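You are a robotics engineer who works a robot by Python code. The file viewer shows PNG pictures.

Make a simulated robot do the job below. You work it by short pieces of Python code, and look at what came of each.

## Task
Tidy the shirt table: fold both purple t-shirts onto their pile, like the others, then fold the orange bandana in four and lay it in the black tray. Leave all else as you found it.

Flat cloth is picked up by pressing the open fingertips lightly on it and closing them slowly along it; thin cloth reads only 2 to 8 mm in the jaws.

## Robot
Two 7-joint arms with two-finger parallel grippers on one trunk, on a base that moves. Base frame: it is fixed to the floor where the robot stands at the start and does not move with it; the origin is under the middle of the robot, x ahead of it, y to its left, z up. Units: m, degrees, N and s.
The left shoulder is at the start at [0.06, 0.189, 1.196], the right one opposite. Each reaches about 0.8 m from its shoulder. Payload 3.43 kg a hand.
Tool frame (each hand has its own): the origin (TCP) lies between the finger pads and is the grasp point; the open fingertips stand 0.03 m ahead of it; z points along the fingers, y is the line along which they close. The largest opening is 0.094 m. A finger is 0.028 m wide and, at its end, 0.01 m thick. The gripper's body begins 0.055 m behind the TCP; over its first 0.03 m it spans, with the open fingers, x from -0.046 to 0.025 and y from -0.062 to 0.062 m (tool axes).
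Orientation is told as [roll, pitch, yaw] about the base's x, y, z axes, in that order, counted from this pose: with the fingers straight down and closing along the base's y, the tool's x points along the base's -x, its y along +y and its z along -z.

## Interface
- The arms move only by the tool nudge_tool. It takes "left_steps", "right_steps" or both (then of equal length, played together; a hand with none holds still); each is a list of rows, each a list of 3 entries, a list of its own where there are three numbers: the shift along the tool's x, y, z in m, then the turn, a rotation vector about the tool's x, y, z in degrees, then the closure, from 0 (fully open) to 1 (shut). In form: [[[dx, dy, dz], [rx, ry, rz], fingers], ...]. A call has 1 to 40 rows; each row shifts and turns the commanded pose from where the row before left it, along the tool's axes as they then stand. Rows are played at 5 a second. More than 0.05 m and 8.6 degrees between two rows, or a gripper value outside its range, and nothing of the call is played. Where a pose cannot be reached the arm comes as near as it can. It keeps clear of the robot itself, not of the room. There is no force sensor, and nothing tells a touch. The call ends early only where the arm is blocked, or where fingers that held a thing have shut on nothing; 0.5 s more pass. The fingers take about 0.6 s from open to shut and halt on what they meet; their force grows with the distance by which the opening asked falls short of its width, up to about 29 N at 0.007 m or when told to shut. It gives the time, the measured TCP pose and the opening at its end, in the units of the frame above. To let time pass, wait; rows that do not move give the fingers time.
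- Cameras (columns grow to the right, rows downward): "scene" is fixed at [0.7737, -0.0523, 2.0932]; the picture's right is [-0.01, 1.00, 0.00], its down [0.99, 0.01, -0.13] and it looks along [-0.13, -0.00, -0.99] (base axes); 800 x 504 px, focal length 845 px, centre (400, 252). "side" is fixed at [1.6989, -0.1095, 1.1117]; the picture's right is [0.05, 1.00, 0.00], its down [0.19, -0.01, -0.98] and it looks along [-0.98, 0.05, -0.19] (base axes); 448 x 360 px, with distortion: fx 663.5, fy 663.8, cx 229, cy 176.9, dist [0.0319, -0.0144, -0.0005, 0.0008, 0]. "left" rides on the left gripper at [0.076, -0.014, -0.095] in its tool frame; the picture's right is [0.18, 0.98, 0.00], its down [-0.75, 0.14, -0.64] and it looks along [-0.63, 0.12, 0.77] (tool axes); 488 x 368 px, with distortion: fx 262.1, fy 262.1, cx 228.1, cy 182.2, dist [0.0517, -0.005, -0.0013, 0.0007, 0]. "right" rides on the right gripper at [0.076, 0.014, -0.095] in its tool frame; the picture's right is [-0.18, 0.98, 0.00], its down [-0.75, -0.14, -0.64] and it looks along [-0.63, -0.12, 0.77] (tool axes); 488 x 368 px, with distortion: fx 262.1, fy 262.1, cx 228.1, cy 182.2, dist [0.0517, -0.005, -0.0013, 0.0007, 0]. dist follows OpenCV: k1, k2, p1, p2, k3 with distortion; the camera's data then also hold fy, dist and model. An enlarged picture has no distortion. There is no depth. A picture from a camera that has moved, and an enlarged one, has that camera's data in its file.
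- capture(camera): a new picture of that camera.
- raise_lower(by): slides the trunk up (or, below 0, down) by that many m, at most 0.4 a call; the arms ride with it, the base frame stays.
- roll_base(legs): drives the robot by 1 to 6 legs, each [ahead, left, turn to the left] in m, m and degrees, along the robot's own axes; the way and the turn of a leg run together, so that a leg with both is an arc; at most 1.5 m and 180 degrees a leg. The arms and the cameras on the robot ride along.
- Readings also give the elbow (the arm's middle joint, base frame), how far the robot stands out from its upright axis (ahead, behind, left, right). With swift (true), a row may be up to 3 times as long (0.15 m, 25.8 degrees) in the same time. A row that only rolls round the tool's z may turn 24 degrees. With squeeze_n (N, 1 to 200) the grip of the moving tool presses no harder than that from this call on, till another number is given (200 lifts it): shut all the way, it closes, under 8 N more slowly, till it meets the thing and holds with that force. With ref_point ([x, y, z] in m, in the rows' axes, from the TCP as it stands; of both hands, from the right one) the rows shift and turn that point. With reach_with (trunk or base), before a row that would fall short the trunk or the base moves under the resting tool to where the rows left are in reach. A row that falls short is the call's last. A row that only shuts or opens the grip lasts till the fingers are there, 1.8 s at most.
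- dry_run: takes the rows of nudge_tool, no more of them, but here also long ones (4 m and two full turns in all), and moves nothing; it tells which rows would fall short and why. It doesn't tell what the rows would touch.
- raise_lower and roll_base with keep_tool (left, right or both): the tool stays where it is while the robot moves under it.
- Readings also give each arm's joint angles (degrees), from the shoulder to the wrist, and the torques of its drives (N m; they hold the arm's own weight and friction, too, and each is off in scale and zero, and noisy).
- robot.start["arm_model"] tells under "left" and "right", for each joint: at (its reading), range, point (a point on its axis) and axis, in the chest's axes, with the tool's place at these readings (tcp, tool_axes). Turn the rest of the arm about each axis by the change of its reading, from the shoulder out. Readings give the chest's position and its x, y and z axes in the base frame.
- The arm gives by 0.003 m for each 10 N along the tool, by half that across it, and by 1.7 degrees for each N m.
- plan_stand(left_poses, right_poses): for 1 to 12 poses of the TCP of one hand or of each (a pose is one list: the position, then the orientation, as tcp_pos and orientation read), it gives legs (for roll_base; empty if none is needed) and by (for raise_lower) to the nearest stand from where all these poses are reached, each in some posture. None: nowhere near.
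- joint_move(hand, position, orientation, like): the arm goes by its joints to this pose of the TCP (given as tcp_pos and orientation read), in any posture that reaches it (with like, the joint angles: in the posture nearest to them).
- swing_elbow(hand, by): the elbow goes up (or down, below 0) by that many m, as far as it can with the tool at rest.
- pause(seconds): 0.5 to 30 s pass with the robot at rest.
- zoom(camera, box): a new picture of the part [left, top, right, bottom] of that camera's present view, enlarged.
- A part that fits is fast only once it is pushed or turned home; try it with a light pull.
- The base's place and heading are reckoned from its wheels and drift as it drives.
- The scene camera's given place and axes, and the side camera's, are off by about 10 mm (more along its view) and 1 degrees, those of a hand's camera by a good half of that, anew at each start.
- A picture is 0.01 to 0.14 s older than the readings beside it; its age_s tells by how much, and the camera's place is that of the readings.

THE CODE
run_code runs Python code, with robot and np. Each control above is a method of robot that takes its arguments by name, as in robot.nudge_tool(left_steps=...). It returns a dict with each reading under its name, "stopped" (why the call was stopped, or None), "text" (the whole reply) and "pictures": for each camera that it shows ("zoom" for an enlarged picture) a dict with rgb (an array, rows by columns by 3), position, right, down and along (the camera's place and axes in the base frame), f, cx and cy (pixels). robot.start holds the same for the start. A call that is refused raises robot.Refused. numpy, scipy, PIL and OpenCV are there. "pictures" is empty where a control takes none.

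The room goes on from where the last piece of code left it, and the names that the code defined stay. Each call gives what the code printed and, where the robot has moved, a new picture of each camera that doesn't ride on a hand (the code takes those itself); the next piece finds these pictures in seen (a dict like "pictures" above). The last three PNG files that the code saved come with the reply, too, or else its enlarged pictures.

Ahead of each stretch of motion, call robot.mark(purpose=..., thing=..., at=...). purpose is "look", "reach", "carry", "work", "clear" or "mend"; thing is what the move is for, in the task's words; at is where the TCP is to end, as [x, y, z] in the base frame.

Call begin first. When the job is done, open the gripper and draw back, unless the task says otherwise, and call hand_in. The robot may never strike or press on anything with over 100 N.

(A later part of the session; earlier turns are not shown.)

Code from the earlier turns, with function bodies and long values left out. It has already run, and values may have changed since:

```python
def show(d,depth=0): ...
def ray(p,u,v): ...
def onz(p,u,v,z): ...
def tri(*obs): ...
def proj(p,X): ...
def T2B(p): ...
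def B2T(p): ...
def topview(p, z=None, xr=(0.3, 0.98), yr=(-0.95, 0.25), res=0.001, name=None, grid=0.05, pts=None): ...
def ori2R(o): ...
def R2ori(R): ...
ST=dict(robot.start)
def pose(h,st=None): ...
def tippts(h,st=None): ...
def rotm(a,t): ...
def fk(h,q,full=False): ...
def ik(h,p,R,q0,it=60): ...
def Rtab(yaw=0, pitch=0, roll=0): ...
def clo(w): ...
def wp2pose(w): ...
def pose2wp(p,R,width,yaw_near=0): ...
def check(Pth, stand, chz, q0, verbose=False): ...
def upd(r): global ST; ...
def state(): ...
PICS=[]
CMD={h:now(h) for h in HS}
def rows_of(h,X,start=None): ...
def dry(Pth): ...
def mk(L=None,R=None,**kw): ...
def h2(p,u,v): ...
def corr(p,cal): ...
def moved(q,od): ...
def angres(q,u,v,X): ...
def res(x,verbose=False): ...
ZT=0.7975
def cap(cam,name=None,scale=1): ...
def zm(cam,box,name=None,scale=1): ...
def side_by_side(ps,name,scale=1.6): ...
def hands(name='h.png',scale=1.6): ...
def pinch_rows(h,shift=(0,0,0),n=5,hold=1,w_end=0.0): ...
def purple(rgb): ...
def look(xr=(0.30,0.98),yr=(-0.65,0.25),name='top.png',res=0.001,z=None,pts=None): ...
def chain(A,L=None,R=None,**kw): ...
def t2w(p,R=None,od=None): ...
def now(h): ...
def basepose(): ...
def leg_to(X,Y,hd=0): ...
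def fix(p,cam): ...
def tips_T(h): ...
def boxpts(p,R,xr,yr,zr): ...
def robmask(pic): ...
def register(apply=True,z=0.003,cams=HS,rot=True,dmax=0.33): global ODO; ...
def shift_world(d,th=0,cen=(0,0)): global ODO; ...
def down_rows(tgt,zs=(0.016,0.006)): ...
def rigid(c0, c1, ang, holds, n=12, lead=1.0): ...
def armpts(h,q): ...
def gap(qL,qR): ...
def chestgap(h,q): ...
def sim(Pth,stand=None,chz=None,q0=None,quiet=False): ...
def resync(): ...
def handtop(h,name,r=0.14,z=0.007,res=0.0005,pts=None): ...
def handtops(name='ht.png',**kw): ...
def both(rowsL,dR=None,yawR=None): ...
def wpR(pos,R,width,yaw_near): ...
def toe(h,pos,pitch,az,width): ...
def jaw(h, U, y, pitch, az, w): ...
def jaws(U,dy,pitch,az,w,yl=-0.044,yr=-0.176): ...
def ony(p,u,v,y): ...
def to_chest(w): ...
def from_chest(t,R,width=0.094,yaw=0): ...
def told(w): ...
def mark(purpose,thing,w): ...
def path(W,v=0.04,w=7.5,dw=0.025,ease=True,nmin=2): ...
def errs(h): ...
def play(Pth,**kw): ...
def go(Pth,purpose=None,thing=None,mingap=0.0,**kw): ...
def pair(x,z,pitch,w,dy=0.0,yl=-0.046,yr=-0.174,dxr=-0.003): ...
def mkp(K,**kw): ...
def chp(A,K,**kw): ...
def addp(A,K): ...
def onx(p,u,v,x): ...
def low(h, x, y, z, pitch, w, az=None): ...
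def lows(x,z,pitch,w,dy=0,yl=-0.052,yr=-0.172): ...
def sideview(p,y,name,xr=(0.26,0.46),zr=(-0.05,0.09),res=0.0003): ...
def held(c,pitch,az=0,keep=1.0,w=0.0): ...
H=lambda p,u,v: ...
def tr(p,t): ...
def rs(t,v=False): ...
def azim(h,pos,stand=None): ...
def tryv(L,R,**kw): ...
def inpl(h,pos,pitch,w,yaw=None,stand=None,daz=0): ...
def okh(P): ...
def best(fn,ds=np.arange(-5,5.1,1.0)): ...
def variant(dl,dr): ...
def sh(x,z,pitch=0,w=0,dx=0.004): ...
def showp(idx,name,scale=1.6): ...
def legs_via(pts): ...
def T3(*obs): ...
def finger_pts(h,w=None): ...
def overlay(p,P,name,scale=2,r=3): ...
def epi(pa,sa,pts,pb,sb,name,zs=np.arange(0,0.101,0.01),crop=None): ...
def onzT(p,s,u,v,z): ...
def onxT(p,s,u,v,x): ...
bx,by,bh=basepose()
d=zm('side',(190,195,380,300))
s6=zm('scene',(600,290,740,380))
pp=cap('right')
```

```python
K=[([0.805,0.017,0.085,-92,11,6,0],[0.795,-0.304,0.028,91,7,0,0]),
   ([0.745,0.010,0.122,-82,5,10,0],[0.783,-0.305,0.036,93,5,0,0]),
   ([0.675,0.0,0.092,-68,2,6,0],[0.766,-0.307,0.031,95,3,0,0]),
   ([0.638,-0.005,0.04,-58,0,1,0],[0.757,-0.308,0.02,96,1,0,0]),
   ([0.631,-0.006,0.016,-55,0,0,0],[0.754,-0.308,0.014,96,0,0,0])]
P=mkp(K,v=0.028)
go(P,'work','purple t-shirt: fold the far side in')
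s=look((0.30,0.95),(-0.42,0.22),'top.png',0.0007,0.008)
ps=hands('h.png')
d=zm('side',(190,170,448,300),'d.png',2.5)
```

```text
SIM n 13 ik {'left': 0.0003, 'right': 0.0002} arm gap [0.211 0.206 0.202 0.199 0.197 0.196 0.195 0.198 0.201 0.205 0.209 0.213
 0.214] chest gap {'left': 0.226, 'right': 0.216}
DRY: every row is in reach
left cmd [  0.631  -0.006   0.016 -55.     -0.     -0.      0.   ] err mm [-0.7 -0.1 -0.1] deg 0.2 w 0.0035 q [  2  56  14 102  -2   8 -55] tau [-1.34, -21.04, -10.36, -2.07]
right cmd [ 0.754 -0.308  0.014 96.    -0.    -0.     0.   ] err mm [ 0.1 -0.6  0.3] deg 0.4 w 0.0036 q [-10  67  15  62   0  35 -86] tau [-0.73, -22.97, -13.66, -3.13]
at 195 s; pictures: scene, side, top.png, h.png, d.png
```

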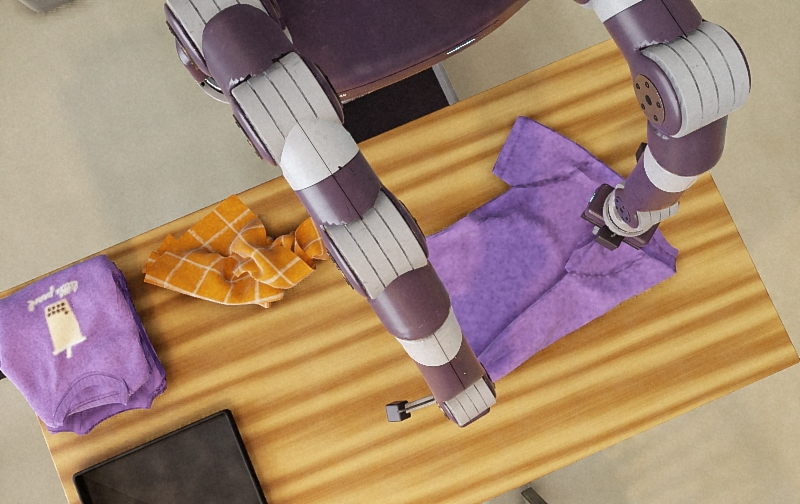

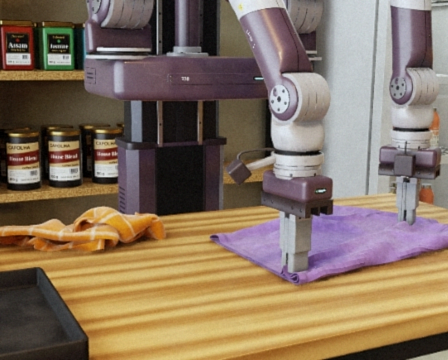

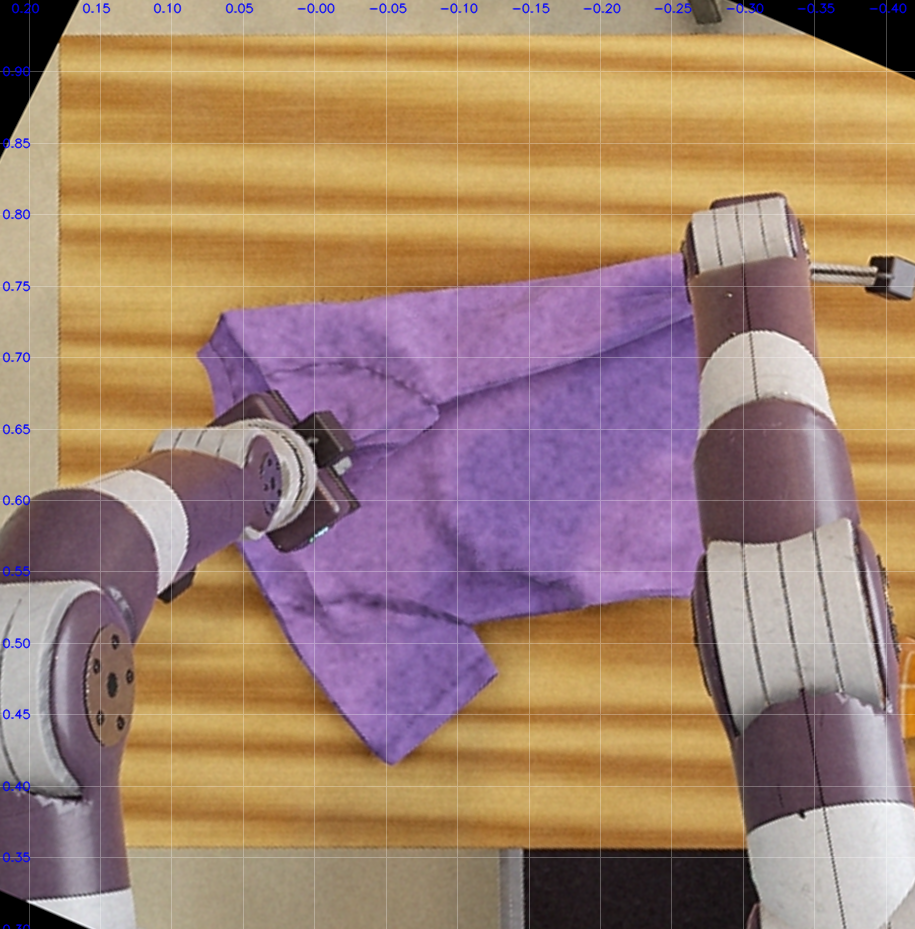

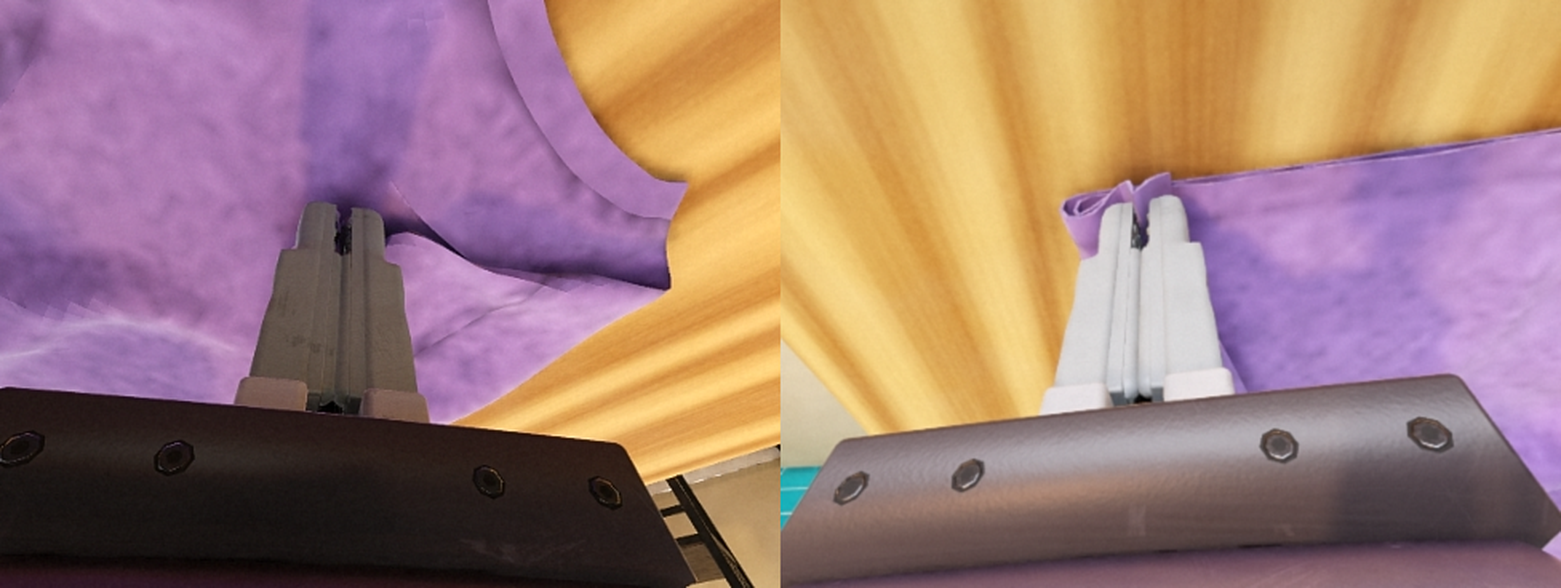

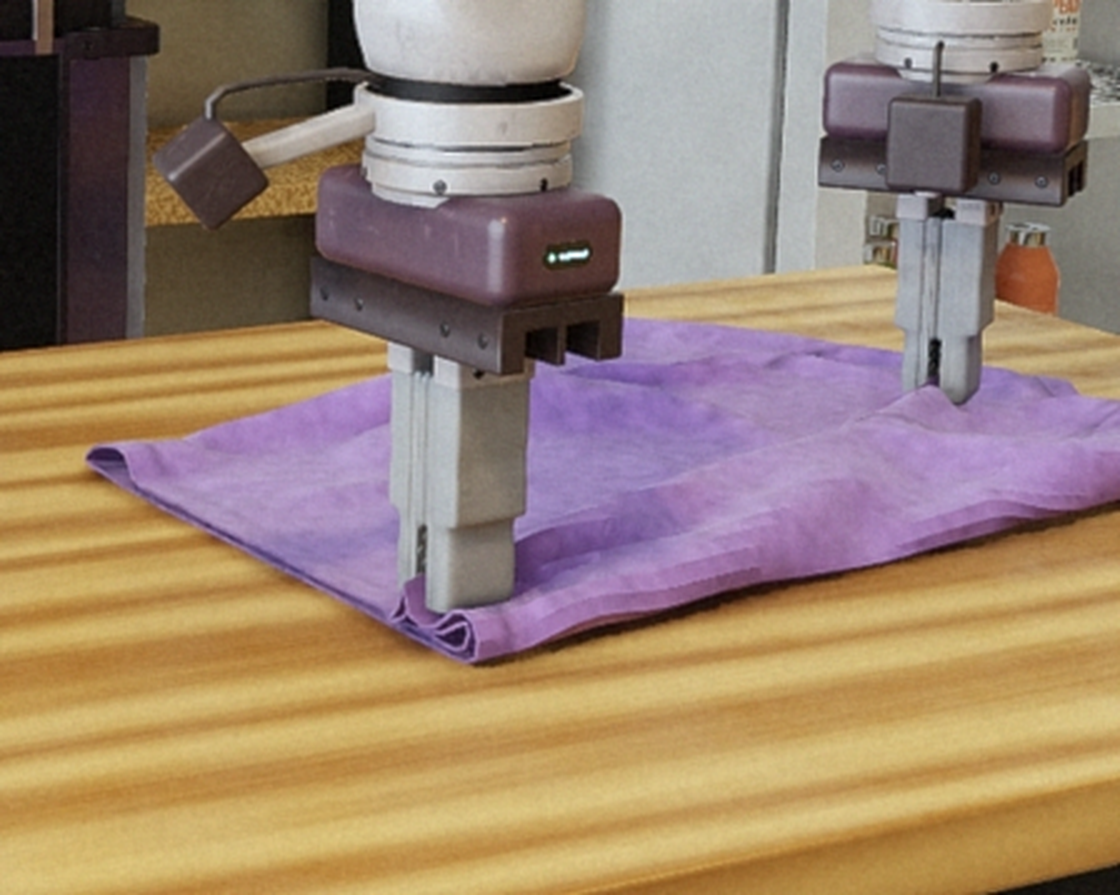

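```python
A_=topview(PICS[49],z=ZT+0.01,xr=(0.45,0.90),yr=(-0.40,0.20),res=0.0007,name='o1.png')
showp([47,48],'o2.png'); showp([50,51],'o3.png')
```

```text
at 195 s; pictures: o1.png, o2.png, o3.png
```

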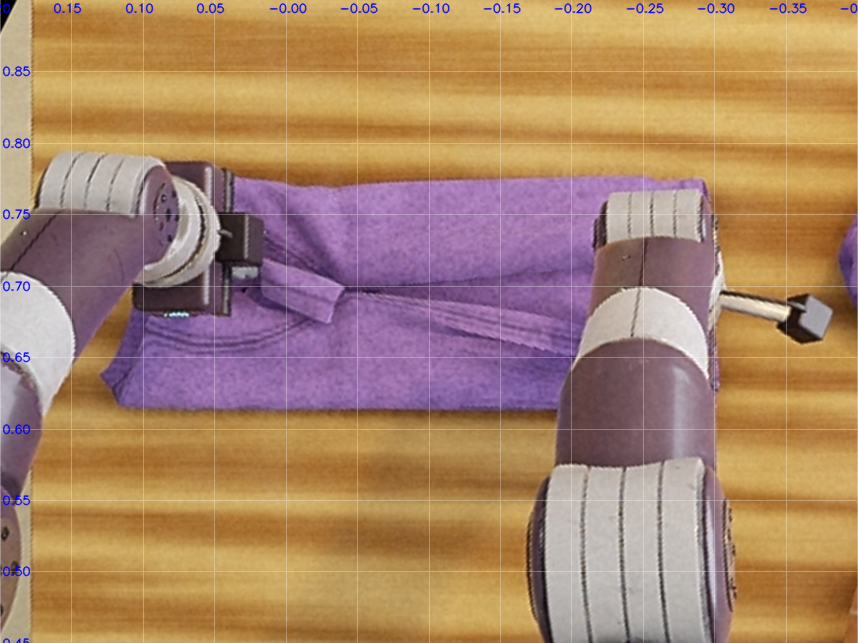

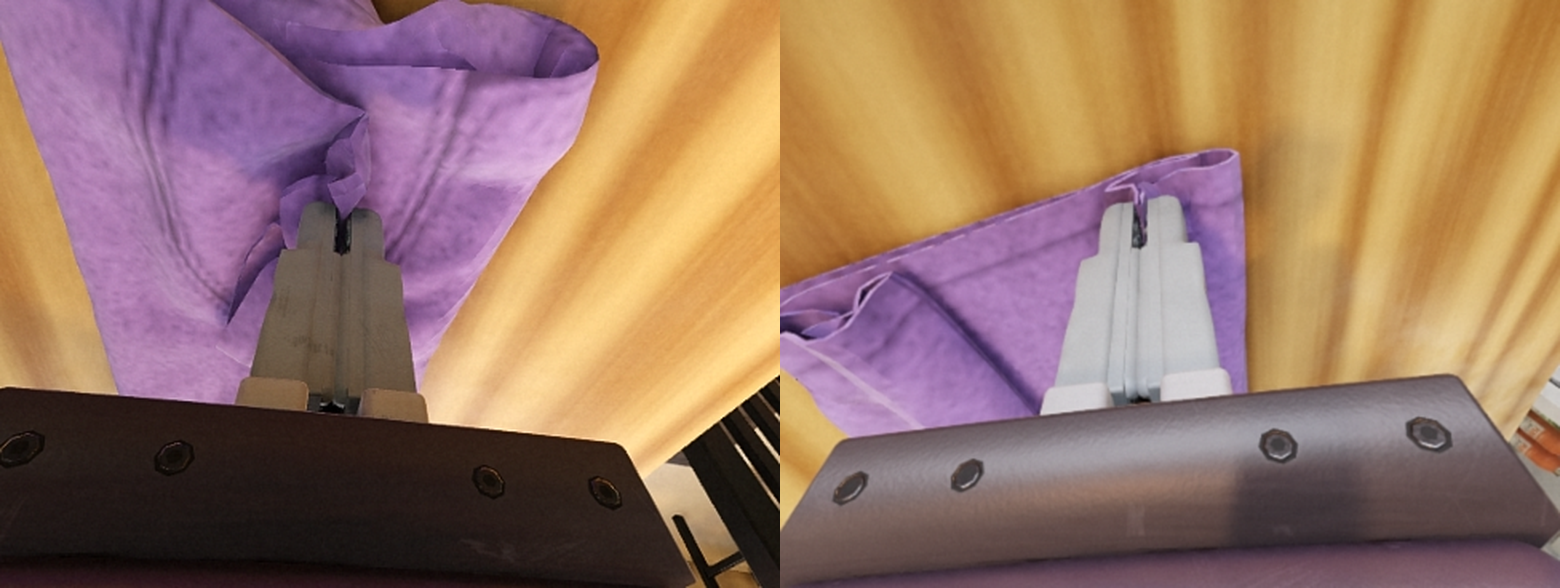

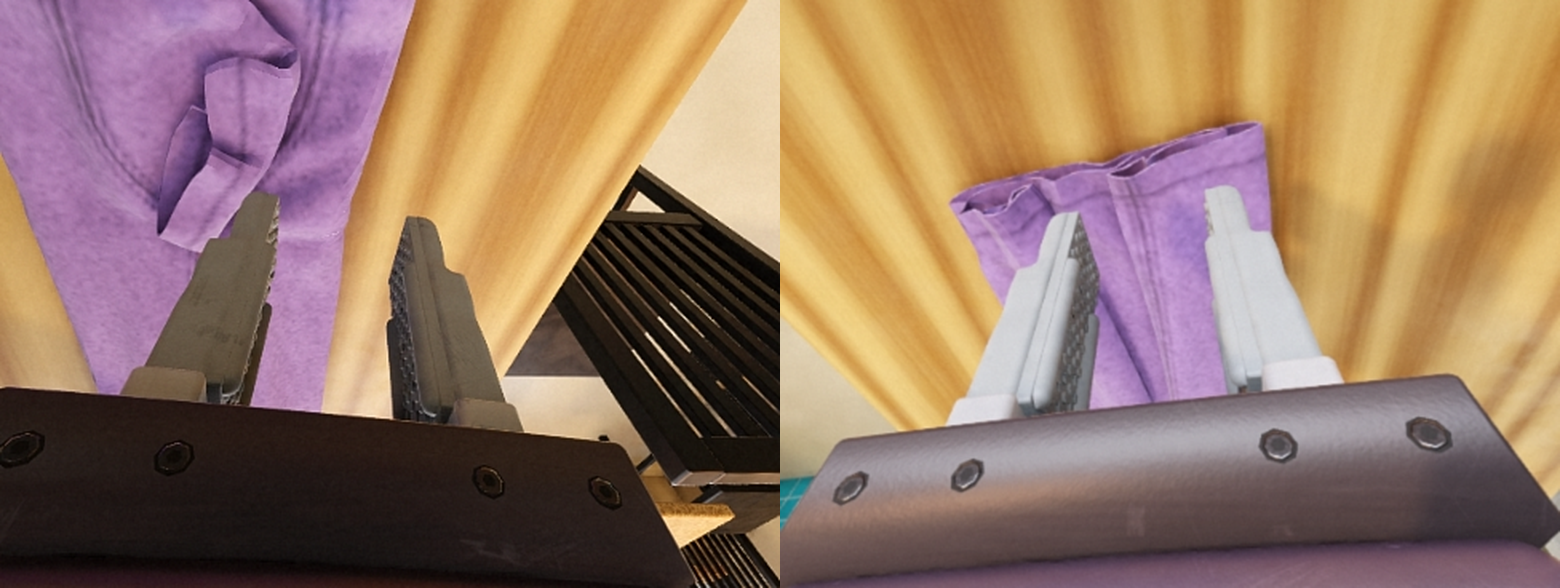

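```python
L0=CMD['left'].copy(); R0_=CMD['right'].copy()
aL=np.array([np.cos(np.radians(35)),np.sin(np.radians(35))]); aR=np.array([0.994,0.108])
def op(w0,a,f,z,w): return [*(w0[:2]-a*f),z,*w0[3:6],w]
P={'left':np.array([op(L0,aL,0.003,0.012,0.012),op(L0,aL,0.010,0.011,0.026),op(L0,aL,0.016,0.012,0.04),op(L0,aL,0.017,0.018,0.04)]),
   'right':np.array([op(R0_,aR,0.003,0.011,0.012),op(R0_,aR,0.010,0.010,0.026),op(R0_,aR,0.016,0.011,0.04),op(R0_,aR,0.017,0.018,0.04)])}
P2=chp(P,[([0.60,-0.022,0.055,-55,0,0,0.036],[0.72,-0.312,0.055,96,0,0,0.037]),([0.50,-0.05,0.065,-54,-2,0,0.032],[0.61,-0.316,0.065,96,0,0,0.034]),([0.452,-0.065,0.035,-53,-3,0,0.032],[0.551,-0.318,0.035,96,0,0,0.034])],v=0.04)
o,g,cg=sim(P2); print(np.round(o['left'][1][4:]).astype(int)); dry(P2)
o=check({'left':np.array([[0.452,-0.065,0.002,-53,0,0,0.032]])},basepose(),ST['chest position'][2],{'left':o['left'][1][-1]}); print(o, chestgap('left',o['left'][1][0]))
```

```text
SIM n 11 ik {'left': 0.0003, 'right': 0.0001} arm gap [0.213 0.209 0.206 0.206 0.205 0.199 0.19  0.178 0.162 0.142 0.132] chest gap {'left': 0.053, 'right': 0.163}
[[  0  51  14 107   0   7 -55]
 [ -1  46  16 114   0   5 -54]
 [ -3  42  18 120   1   1 -52]
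 [ -6  40  21 125  -1  -4 -48]
 [ -8  39  23 129  -2  -8 -44]
 [-11  42  27 129  -2 -15 -40]
 [-13  43  28 129  -2 -17 -39]]
DRY: every row is in reach
{'left': (array([0.0001]), array([[-13.3702,  49.4101,  31.8873, 124.3571,   0.0427, -25.5666,
        -40.0351]]))} 0.06902900542369816
at 195 s; pictures: scene, side
```

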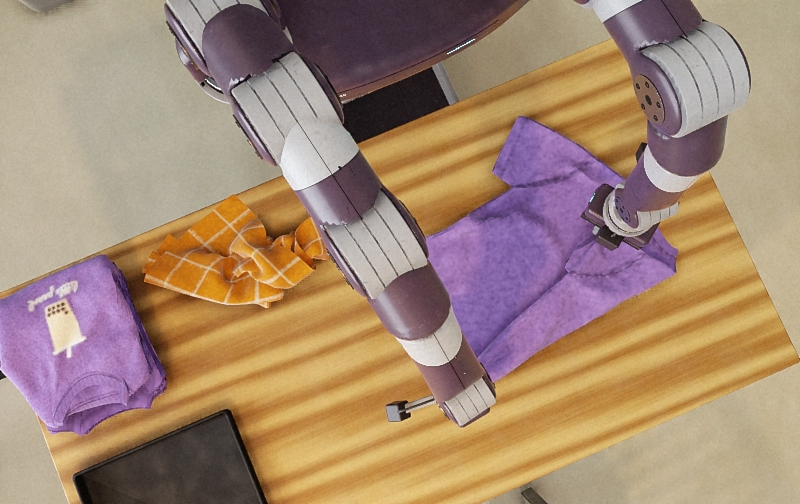

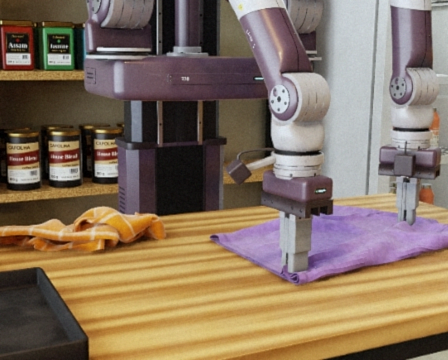

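```python
P2=chp(P,[([0.60,-0.022,0.055,-55,0,0,0.036],[0.72,-0.312,0.055,96,0,0,0.037]),([0.50,-0.05,0.065,-54,0,0,0.032],[0.61,-0.316,0.065,96,0,0,0.034]),([0.452,-0.065,0.035,-53,0,0,0.032],[0.551,-0.318,0.035,96,0,0,0.034])],v=0.04)
go(P2,'reach','purple t-shirt, near sleeve and hem corner')
handtops('ht.png')
s=look((0.30,0.95),(-0.42,0.22),'top.png',0.0007,0.008)
d=zm('side',(190,170,448,300),'d.png',2.5)
```

```text
SIM n 11 ik {'left': 0.0003, 'right': 0.0001} arm gap [0.213 0.209 0.206 0.206 0.205 0.199 0.19  0.177 0.161 0.139 0.128] chest gap {'left': 0.048, 'right': 0.163}
DRY: every row is in reach
left cmd [  0.452  -0.065   0.035 -53.     -0.     -0.      0.032] err mm [-0.5 -0.7  0.6] deg 0.2 w 0.0315 q [-14  39  35 128   0 -22 -40] tau [-0.94, -14.6, -7.07, 1.16]
right cmd [ 0.551 -0.318  0.035 96.    -0.    -0.     0.034] err mm [-0.7 -1.4  0.2] deg 0.1 w 0.0345 q [-15  35  39 104   3   1 -84] tau [-0.6, -16.08, -9.7, -1.22]
at 198 s; pictures: scene, side, ht.png, top.png, d.png
```

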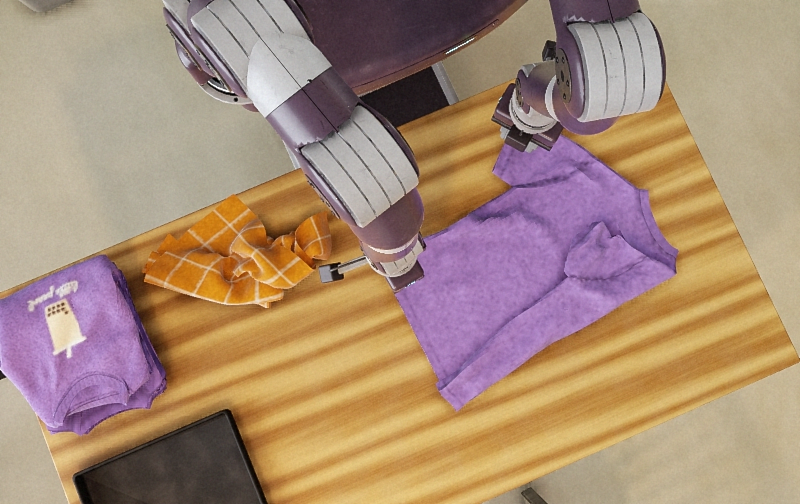

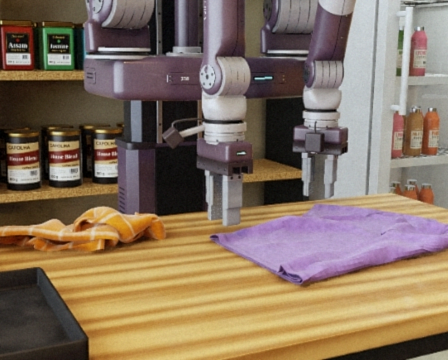

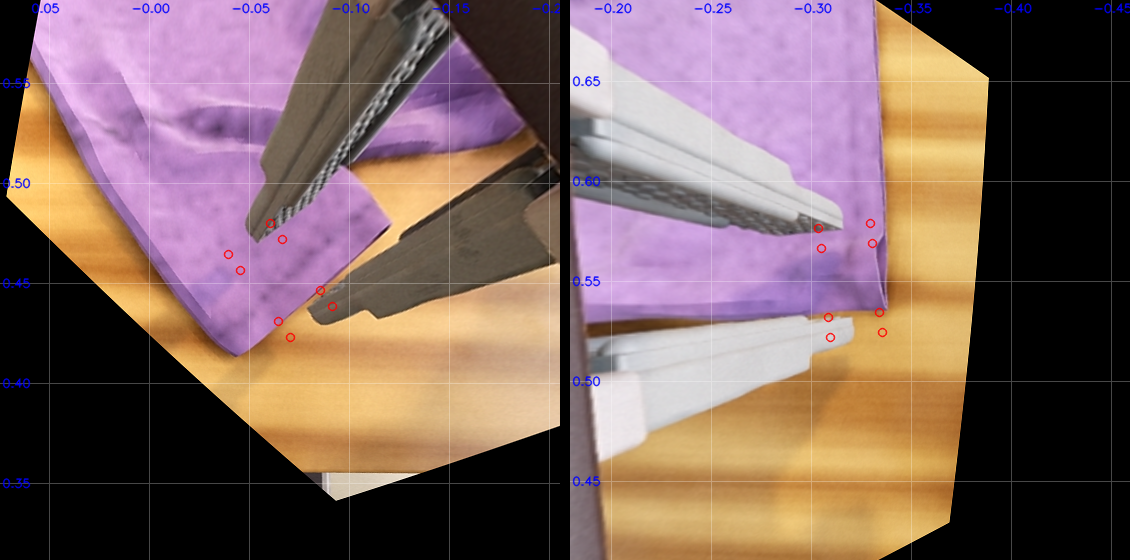

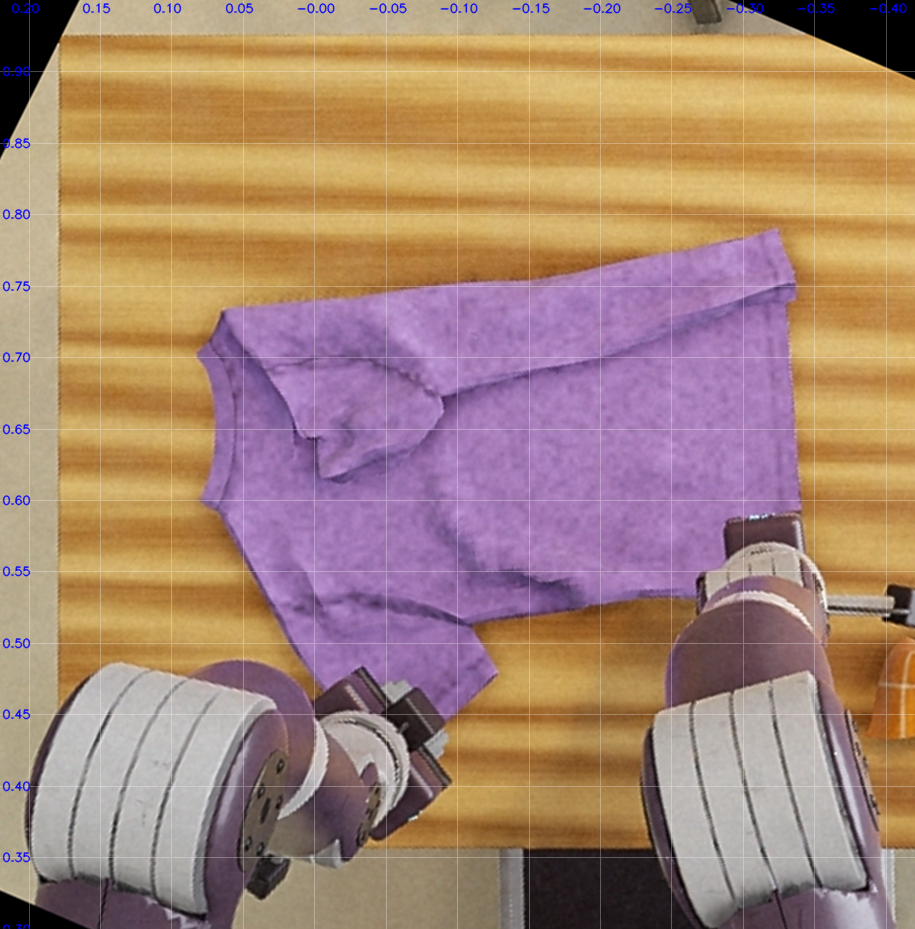

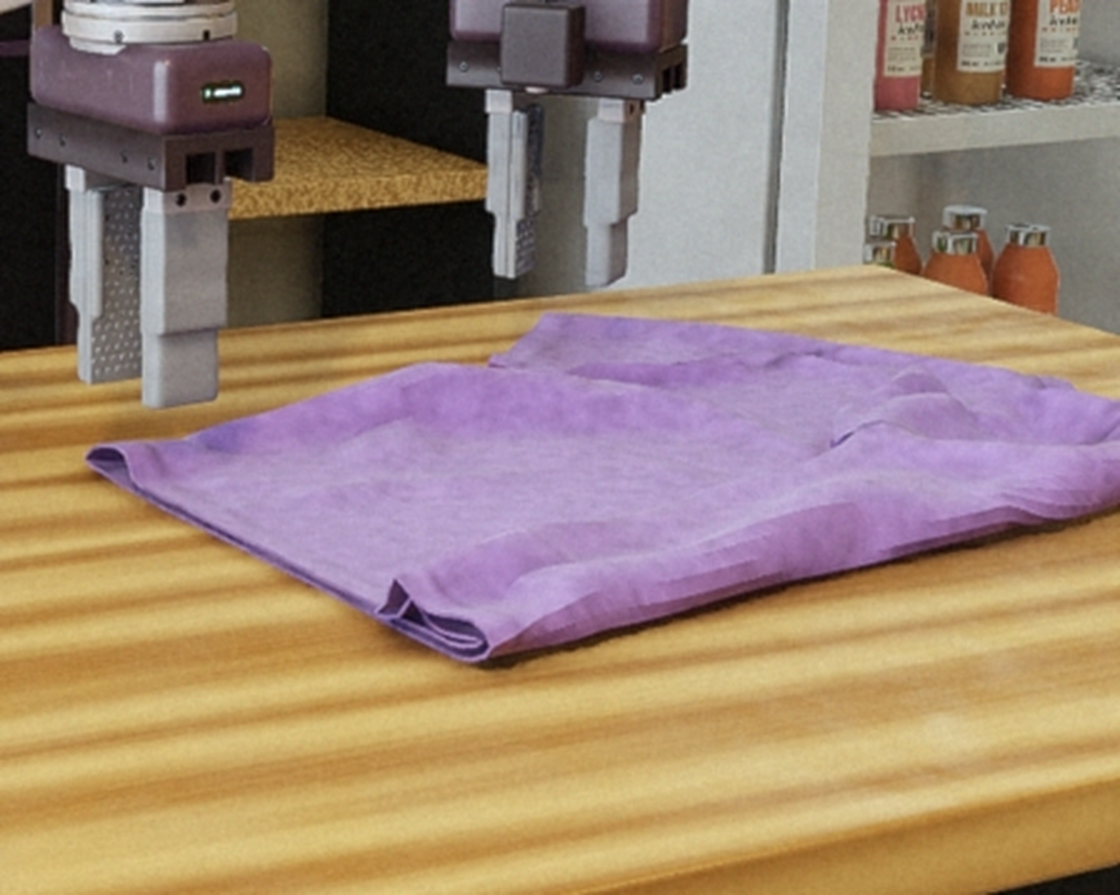

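```python
aL=np.array([np.cos(np.radians(38)),np.sin(np.radians(38))]); aR=np.array([0.998,0.06])
tl=[0.452+0.007*aL[0],-0.065+0.007*aL[1],0.0012,-52,0,0,0.032]; tr=[0.552,-0.3175,0.003,93.5,0,0,0.034]
P=mk(L=down_rows(tl,(0.014,0.006)),R=down_rows(tr,(0.014,0.006)),v=0.02)
go(P)
ps=hands('h.png')
XL=pinch_rows('left',shift=(*(0.012*aL),0),n=5,hold=1); XR=pinch_rows('right',shift=(*(0.013*aR),0),n=5,hold=1)
print(errs('left'),errs('right'))
```

```text
SIM n 3 ik {'left': 0.0001, 'right': 0.0003} arm gap [0.133 0.132 0.131] chest gap {'left': 0.055, 'right': 0.165}
DRY: every row is in reach
left cmd [  0.458  -0.061   0.001 -52.     -0.     -0.      0.032] err mm [-0.8 -0.8  2.9] deg 0.2 w 0.0315 q [-12  46  36 122   0 -24 -40] tau [-1.34, -11.71, -5.54, 0.92]
right cmd [ 0.552 -0.318  0.003 93.5   -0.    -0.     0.034] err mm [-0.1 -0.8  1.9] deg 0.4 w 0.0345 q [-15  44  35 103   1  -3 -79] tau [-0.63, -14.18, -7.19, -0.14]
(array([-0.0008, -0.0008,  0.0029]), np.float64(0.19202096782385594)) (array([-0.0001, -0.0008,  0.0019]), np.float64(0.42061241996489573))
at 199 s; pictures: scene, side, h.png
```

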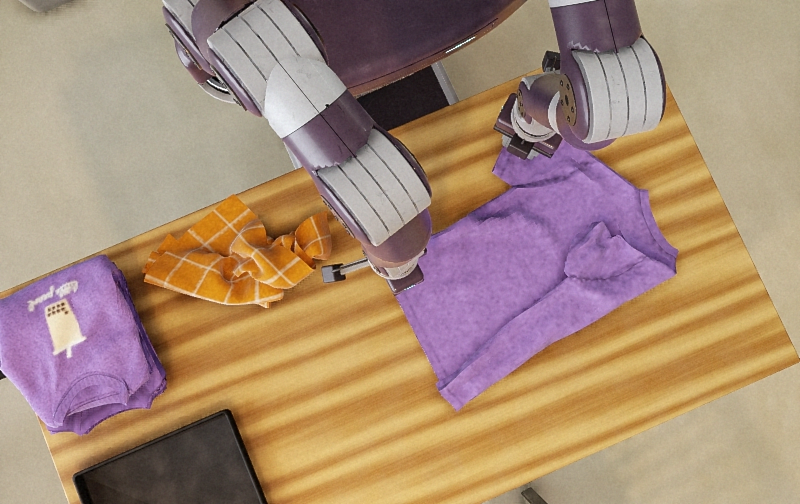

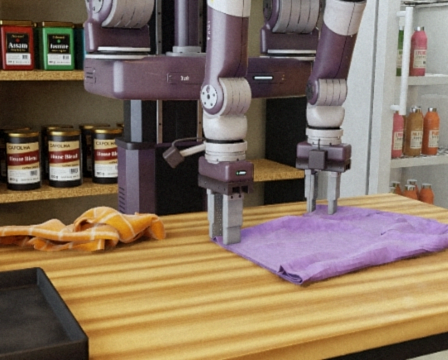

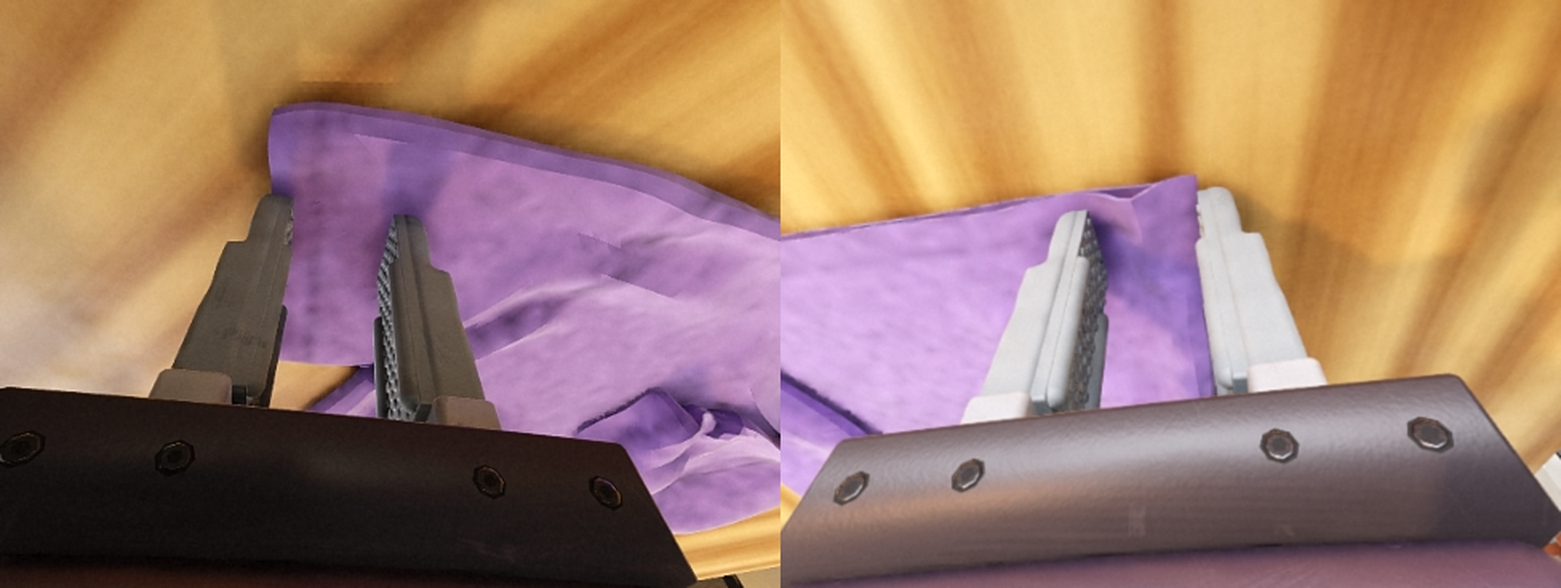

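```python
mark('work','purple t-shirt: fold the near side in',[0.679,-0.03,0.028,-115,-20,0,0])
play({'left':XL,'right':XR})
ps=hands('h.png')
```

```text
left cmd [  0.467  -0.053   0.001 -52.     -0.     -0.      0.   ] err mm [-1.1 -0.9  2.8] deg 0.4 w 0.0057 q [-10  46  35 121   0 -22 -43] tau [-0.71, -13.0, -7.44, -1.28]
right cmd [ 0.565 -0.317  0.003 93.5   -0.    -0.     0.   ] err mm [-1.2 -0.9  1.8] deg 0.1 w 0.0064 q [-15  46  32 102  -4  -1 -74] tau [-0.57, -14.86, -9.46, -1.25]
at 200 s; pictures: scene, side, h.png
```

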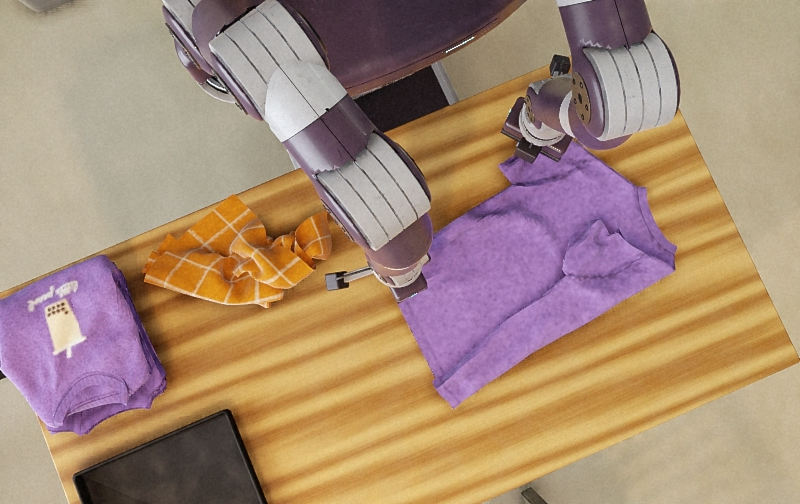

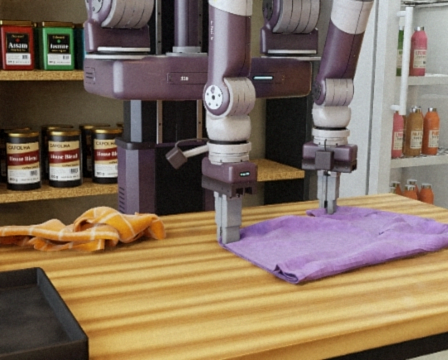

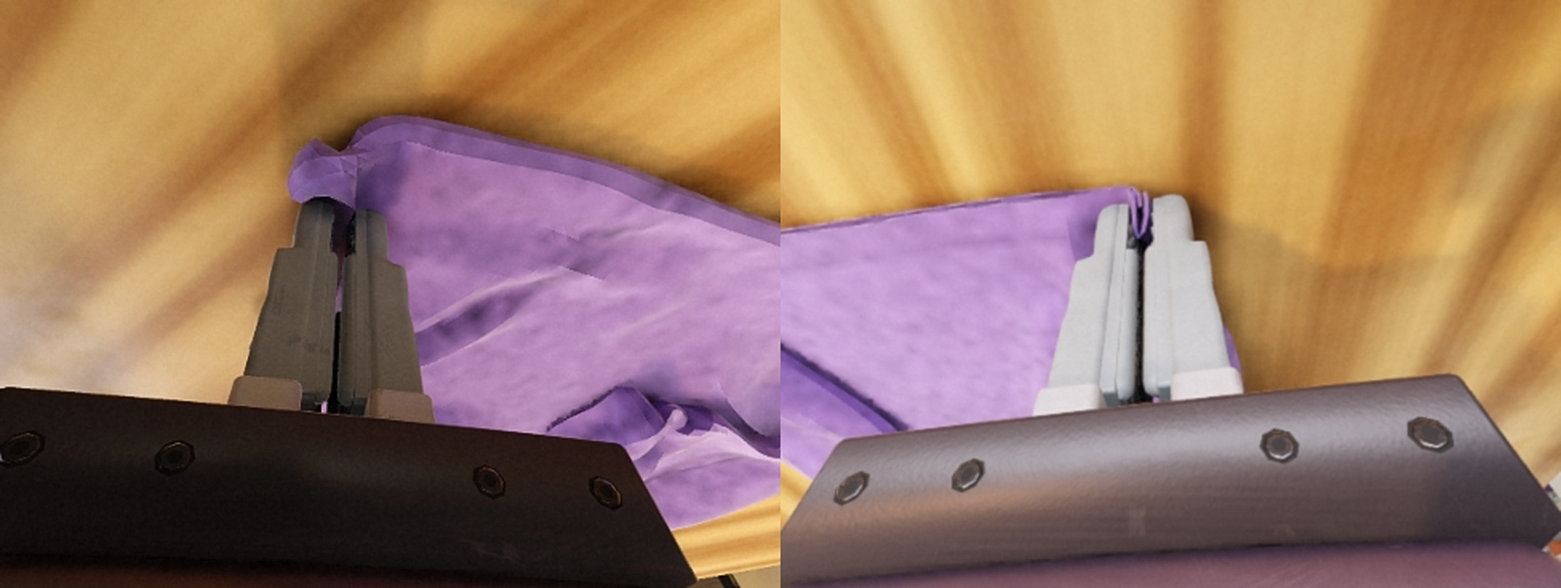

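```python
def fold2(dl=0,dr=0):
    K=[(inpl('left',(0.49,-0.051,0.05),0,0,-60),inpl('right',(0.572,-0.3165,0.024),0,0,93.5)),
       (inpl('left',(0.572,-0.042,0.103),-8,0,-85,daz=dl),inpl('right',(0.606,-0.314,0.043),-8,0,95,daz=dr)),
       (inpl('left',(0.642,-0.034,0.075),-17,0,-104,daz=dl),inpl('right',(0.634,-0.312,0.033),-17,0,97,daz=dr)),
       (inpl('left',(0.670,-0.031,0.03),-22,0,-112,daz=dl),inpl('right',(0.648,-0.311,0.016),-22,0,97,daz=dr))]
    return mkp(K,v=0.026)
P=fold2(); o,g,cg=sim(P); print(np.c_[np.round(o['left'][1]),np.round(o['right'][1])].astype(int)); dry(P);
```

```text
SIM n 13 ik {'left': 0.0057, 'right': 0.0003} arm gap [0.144 0.15  0.158 0.165 0.165 0.165 0.164 0.163 0.162 0.161 0.16  0.16
 0.159] chest gap {'left': 0.076, 'right': 0.178}
[[  -9   45   34  122    0  -20  -45  -15   46   31  102   -4    1  -74]
 [  -8   40   31  124    0  -16  -49  -15   46   29  104   -1    1  -77]
 [  -8   37   28  125    0  -11  -55  -14   45   28  104    0    3  -78]
 [  -7   36   25  124   -2   -3  -59  -14   45   27  103    0    7  -79]
 [  -6   36   20  123    2    5  -69  -14   46   25  101    0   12  -80]
 [  -5   37   16  118    0   14  -75  -14   48   23   98    0   18  -81]
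 [  -4   41   13  112    0   22  -82  -13   50   20   94    0   24  -81]
 [  -3   45   11  105    0   29  -89  -13   53   18   90    0   30  -82]
 [  -3   51    8   98    0   36  -95  -13   57   16   85    0   36  -83]
 [  -2   58    6   89    0   44 -101  -13   61   14   80    0   41  -84]
 [  -2   65    4   81    0   50 -106  -13   65   12   75    0   47  -84]
 [  -2   78  -12   82    0   53 -109  -12   69   10   70    0   52  -84]
 [  -2   80  -12   80    0   53 -111  -12   72    6   70    0   53  -84]]
DRY: every row is in reach
at 200 s; pictures: scene, side
```

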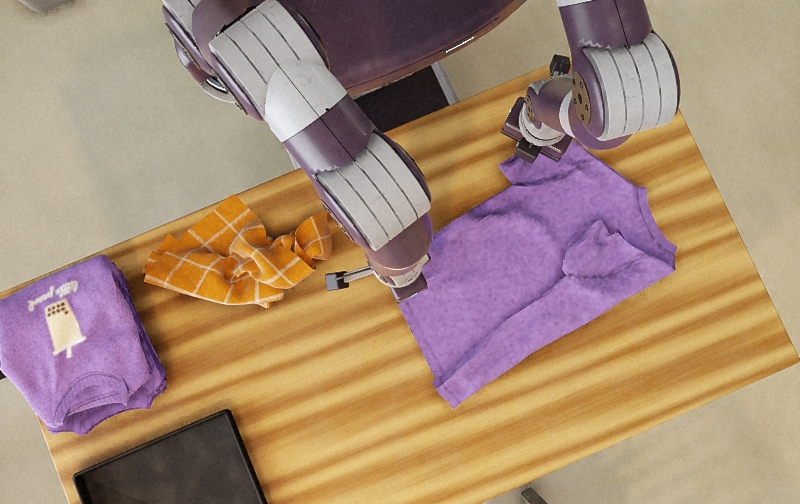

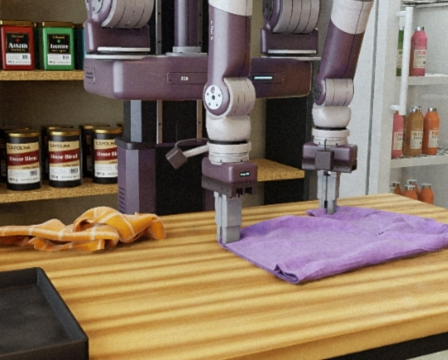

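```python
K=[(inpl('left',(0.49,-0.051,0.05),0,0,-60),inpl('right',(0.572,-0.3165,0.024),0,0,93.5)),
   (inpl('left',(0.572,-0.042,0.103),-8,0,-85),inpl('right',(0.606,-0.314,0.043),-8,0,95)),
   (inpl('left',(0.642,-0.034,0.075),-15,0,-104),inpl('right',(0.634,-0.312,0.033),-15,0,97)),
   (inpl('left',(0.670,-0.031,0.03),-18,0,-112),inpl('right',(0.648,-0.311,0.016),-18,0,97))]
P=mkp(K,v=0.026)
go(P)
s=look((0.45,0.90),(-0.42,0.16),'top.png',0.0006,0.008)
ps=hands('h.png')
d=zm('side',(210,170,448,300),'d.png',2.5)
```

```text
SIM n 13 ik {'left': 0.0003, 'right': 0.0003} arm gap [0.144 0.15  0.158 0.165 0.165 0.165 0.164 0.163 0.162 0.162 0.162 0.161
 0.161] chest gap {'left': 0.076, 'right': 0.178}
DRY: every row is in reach
left cmd [   0.67    -0.031    0.03  -112.072  -17.994    0.456    0.   ] err mm [-0.8 -0.3  0.2] deg 0.3 w 0.0029 q [  -2   69    5   75    0   49 -110] tau [-1.51, -24.17, -12.45, -3.85]
right cmd [  0.648  -0.311   0.016  97.638 -17.535  -4.132   0.   ] err mm [-0.7 -0.3  0.4] deg 0.1 w 0.0036 q [-12  66  11  75   0  45 -84] tau [-0.8, -21.93, -12.03, -2.31]
at 206 s; pictures: scene, side, top.png, h.png, d.png
```

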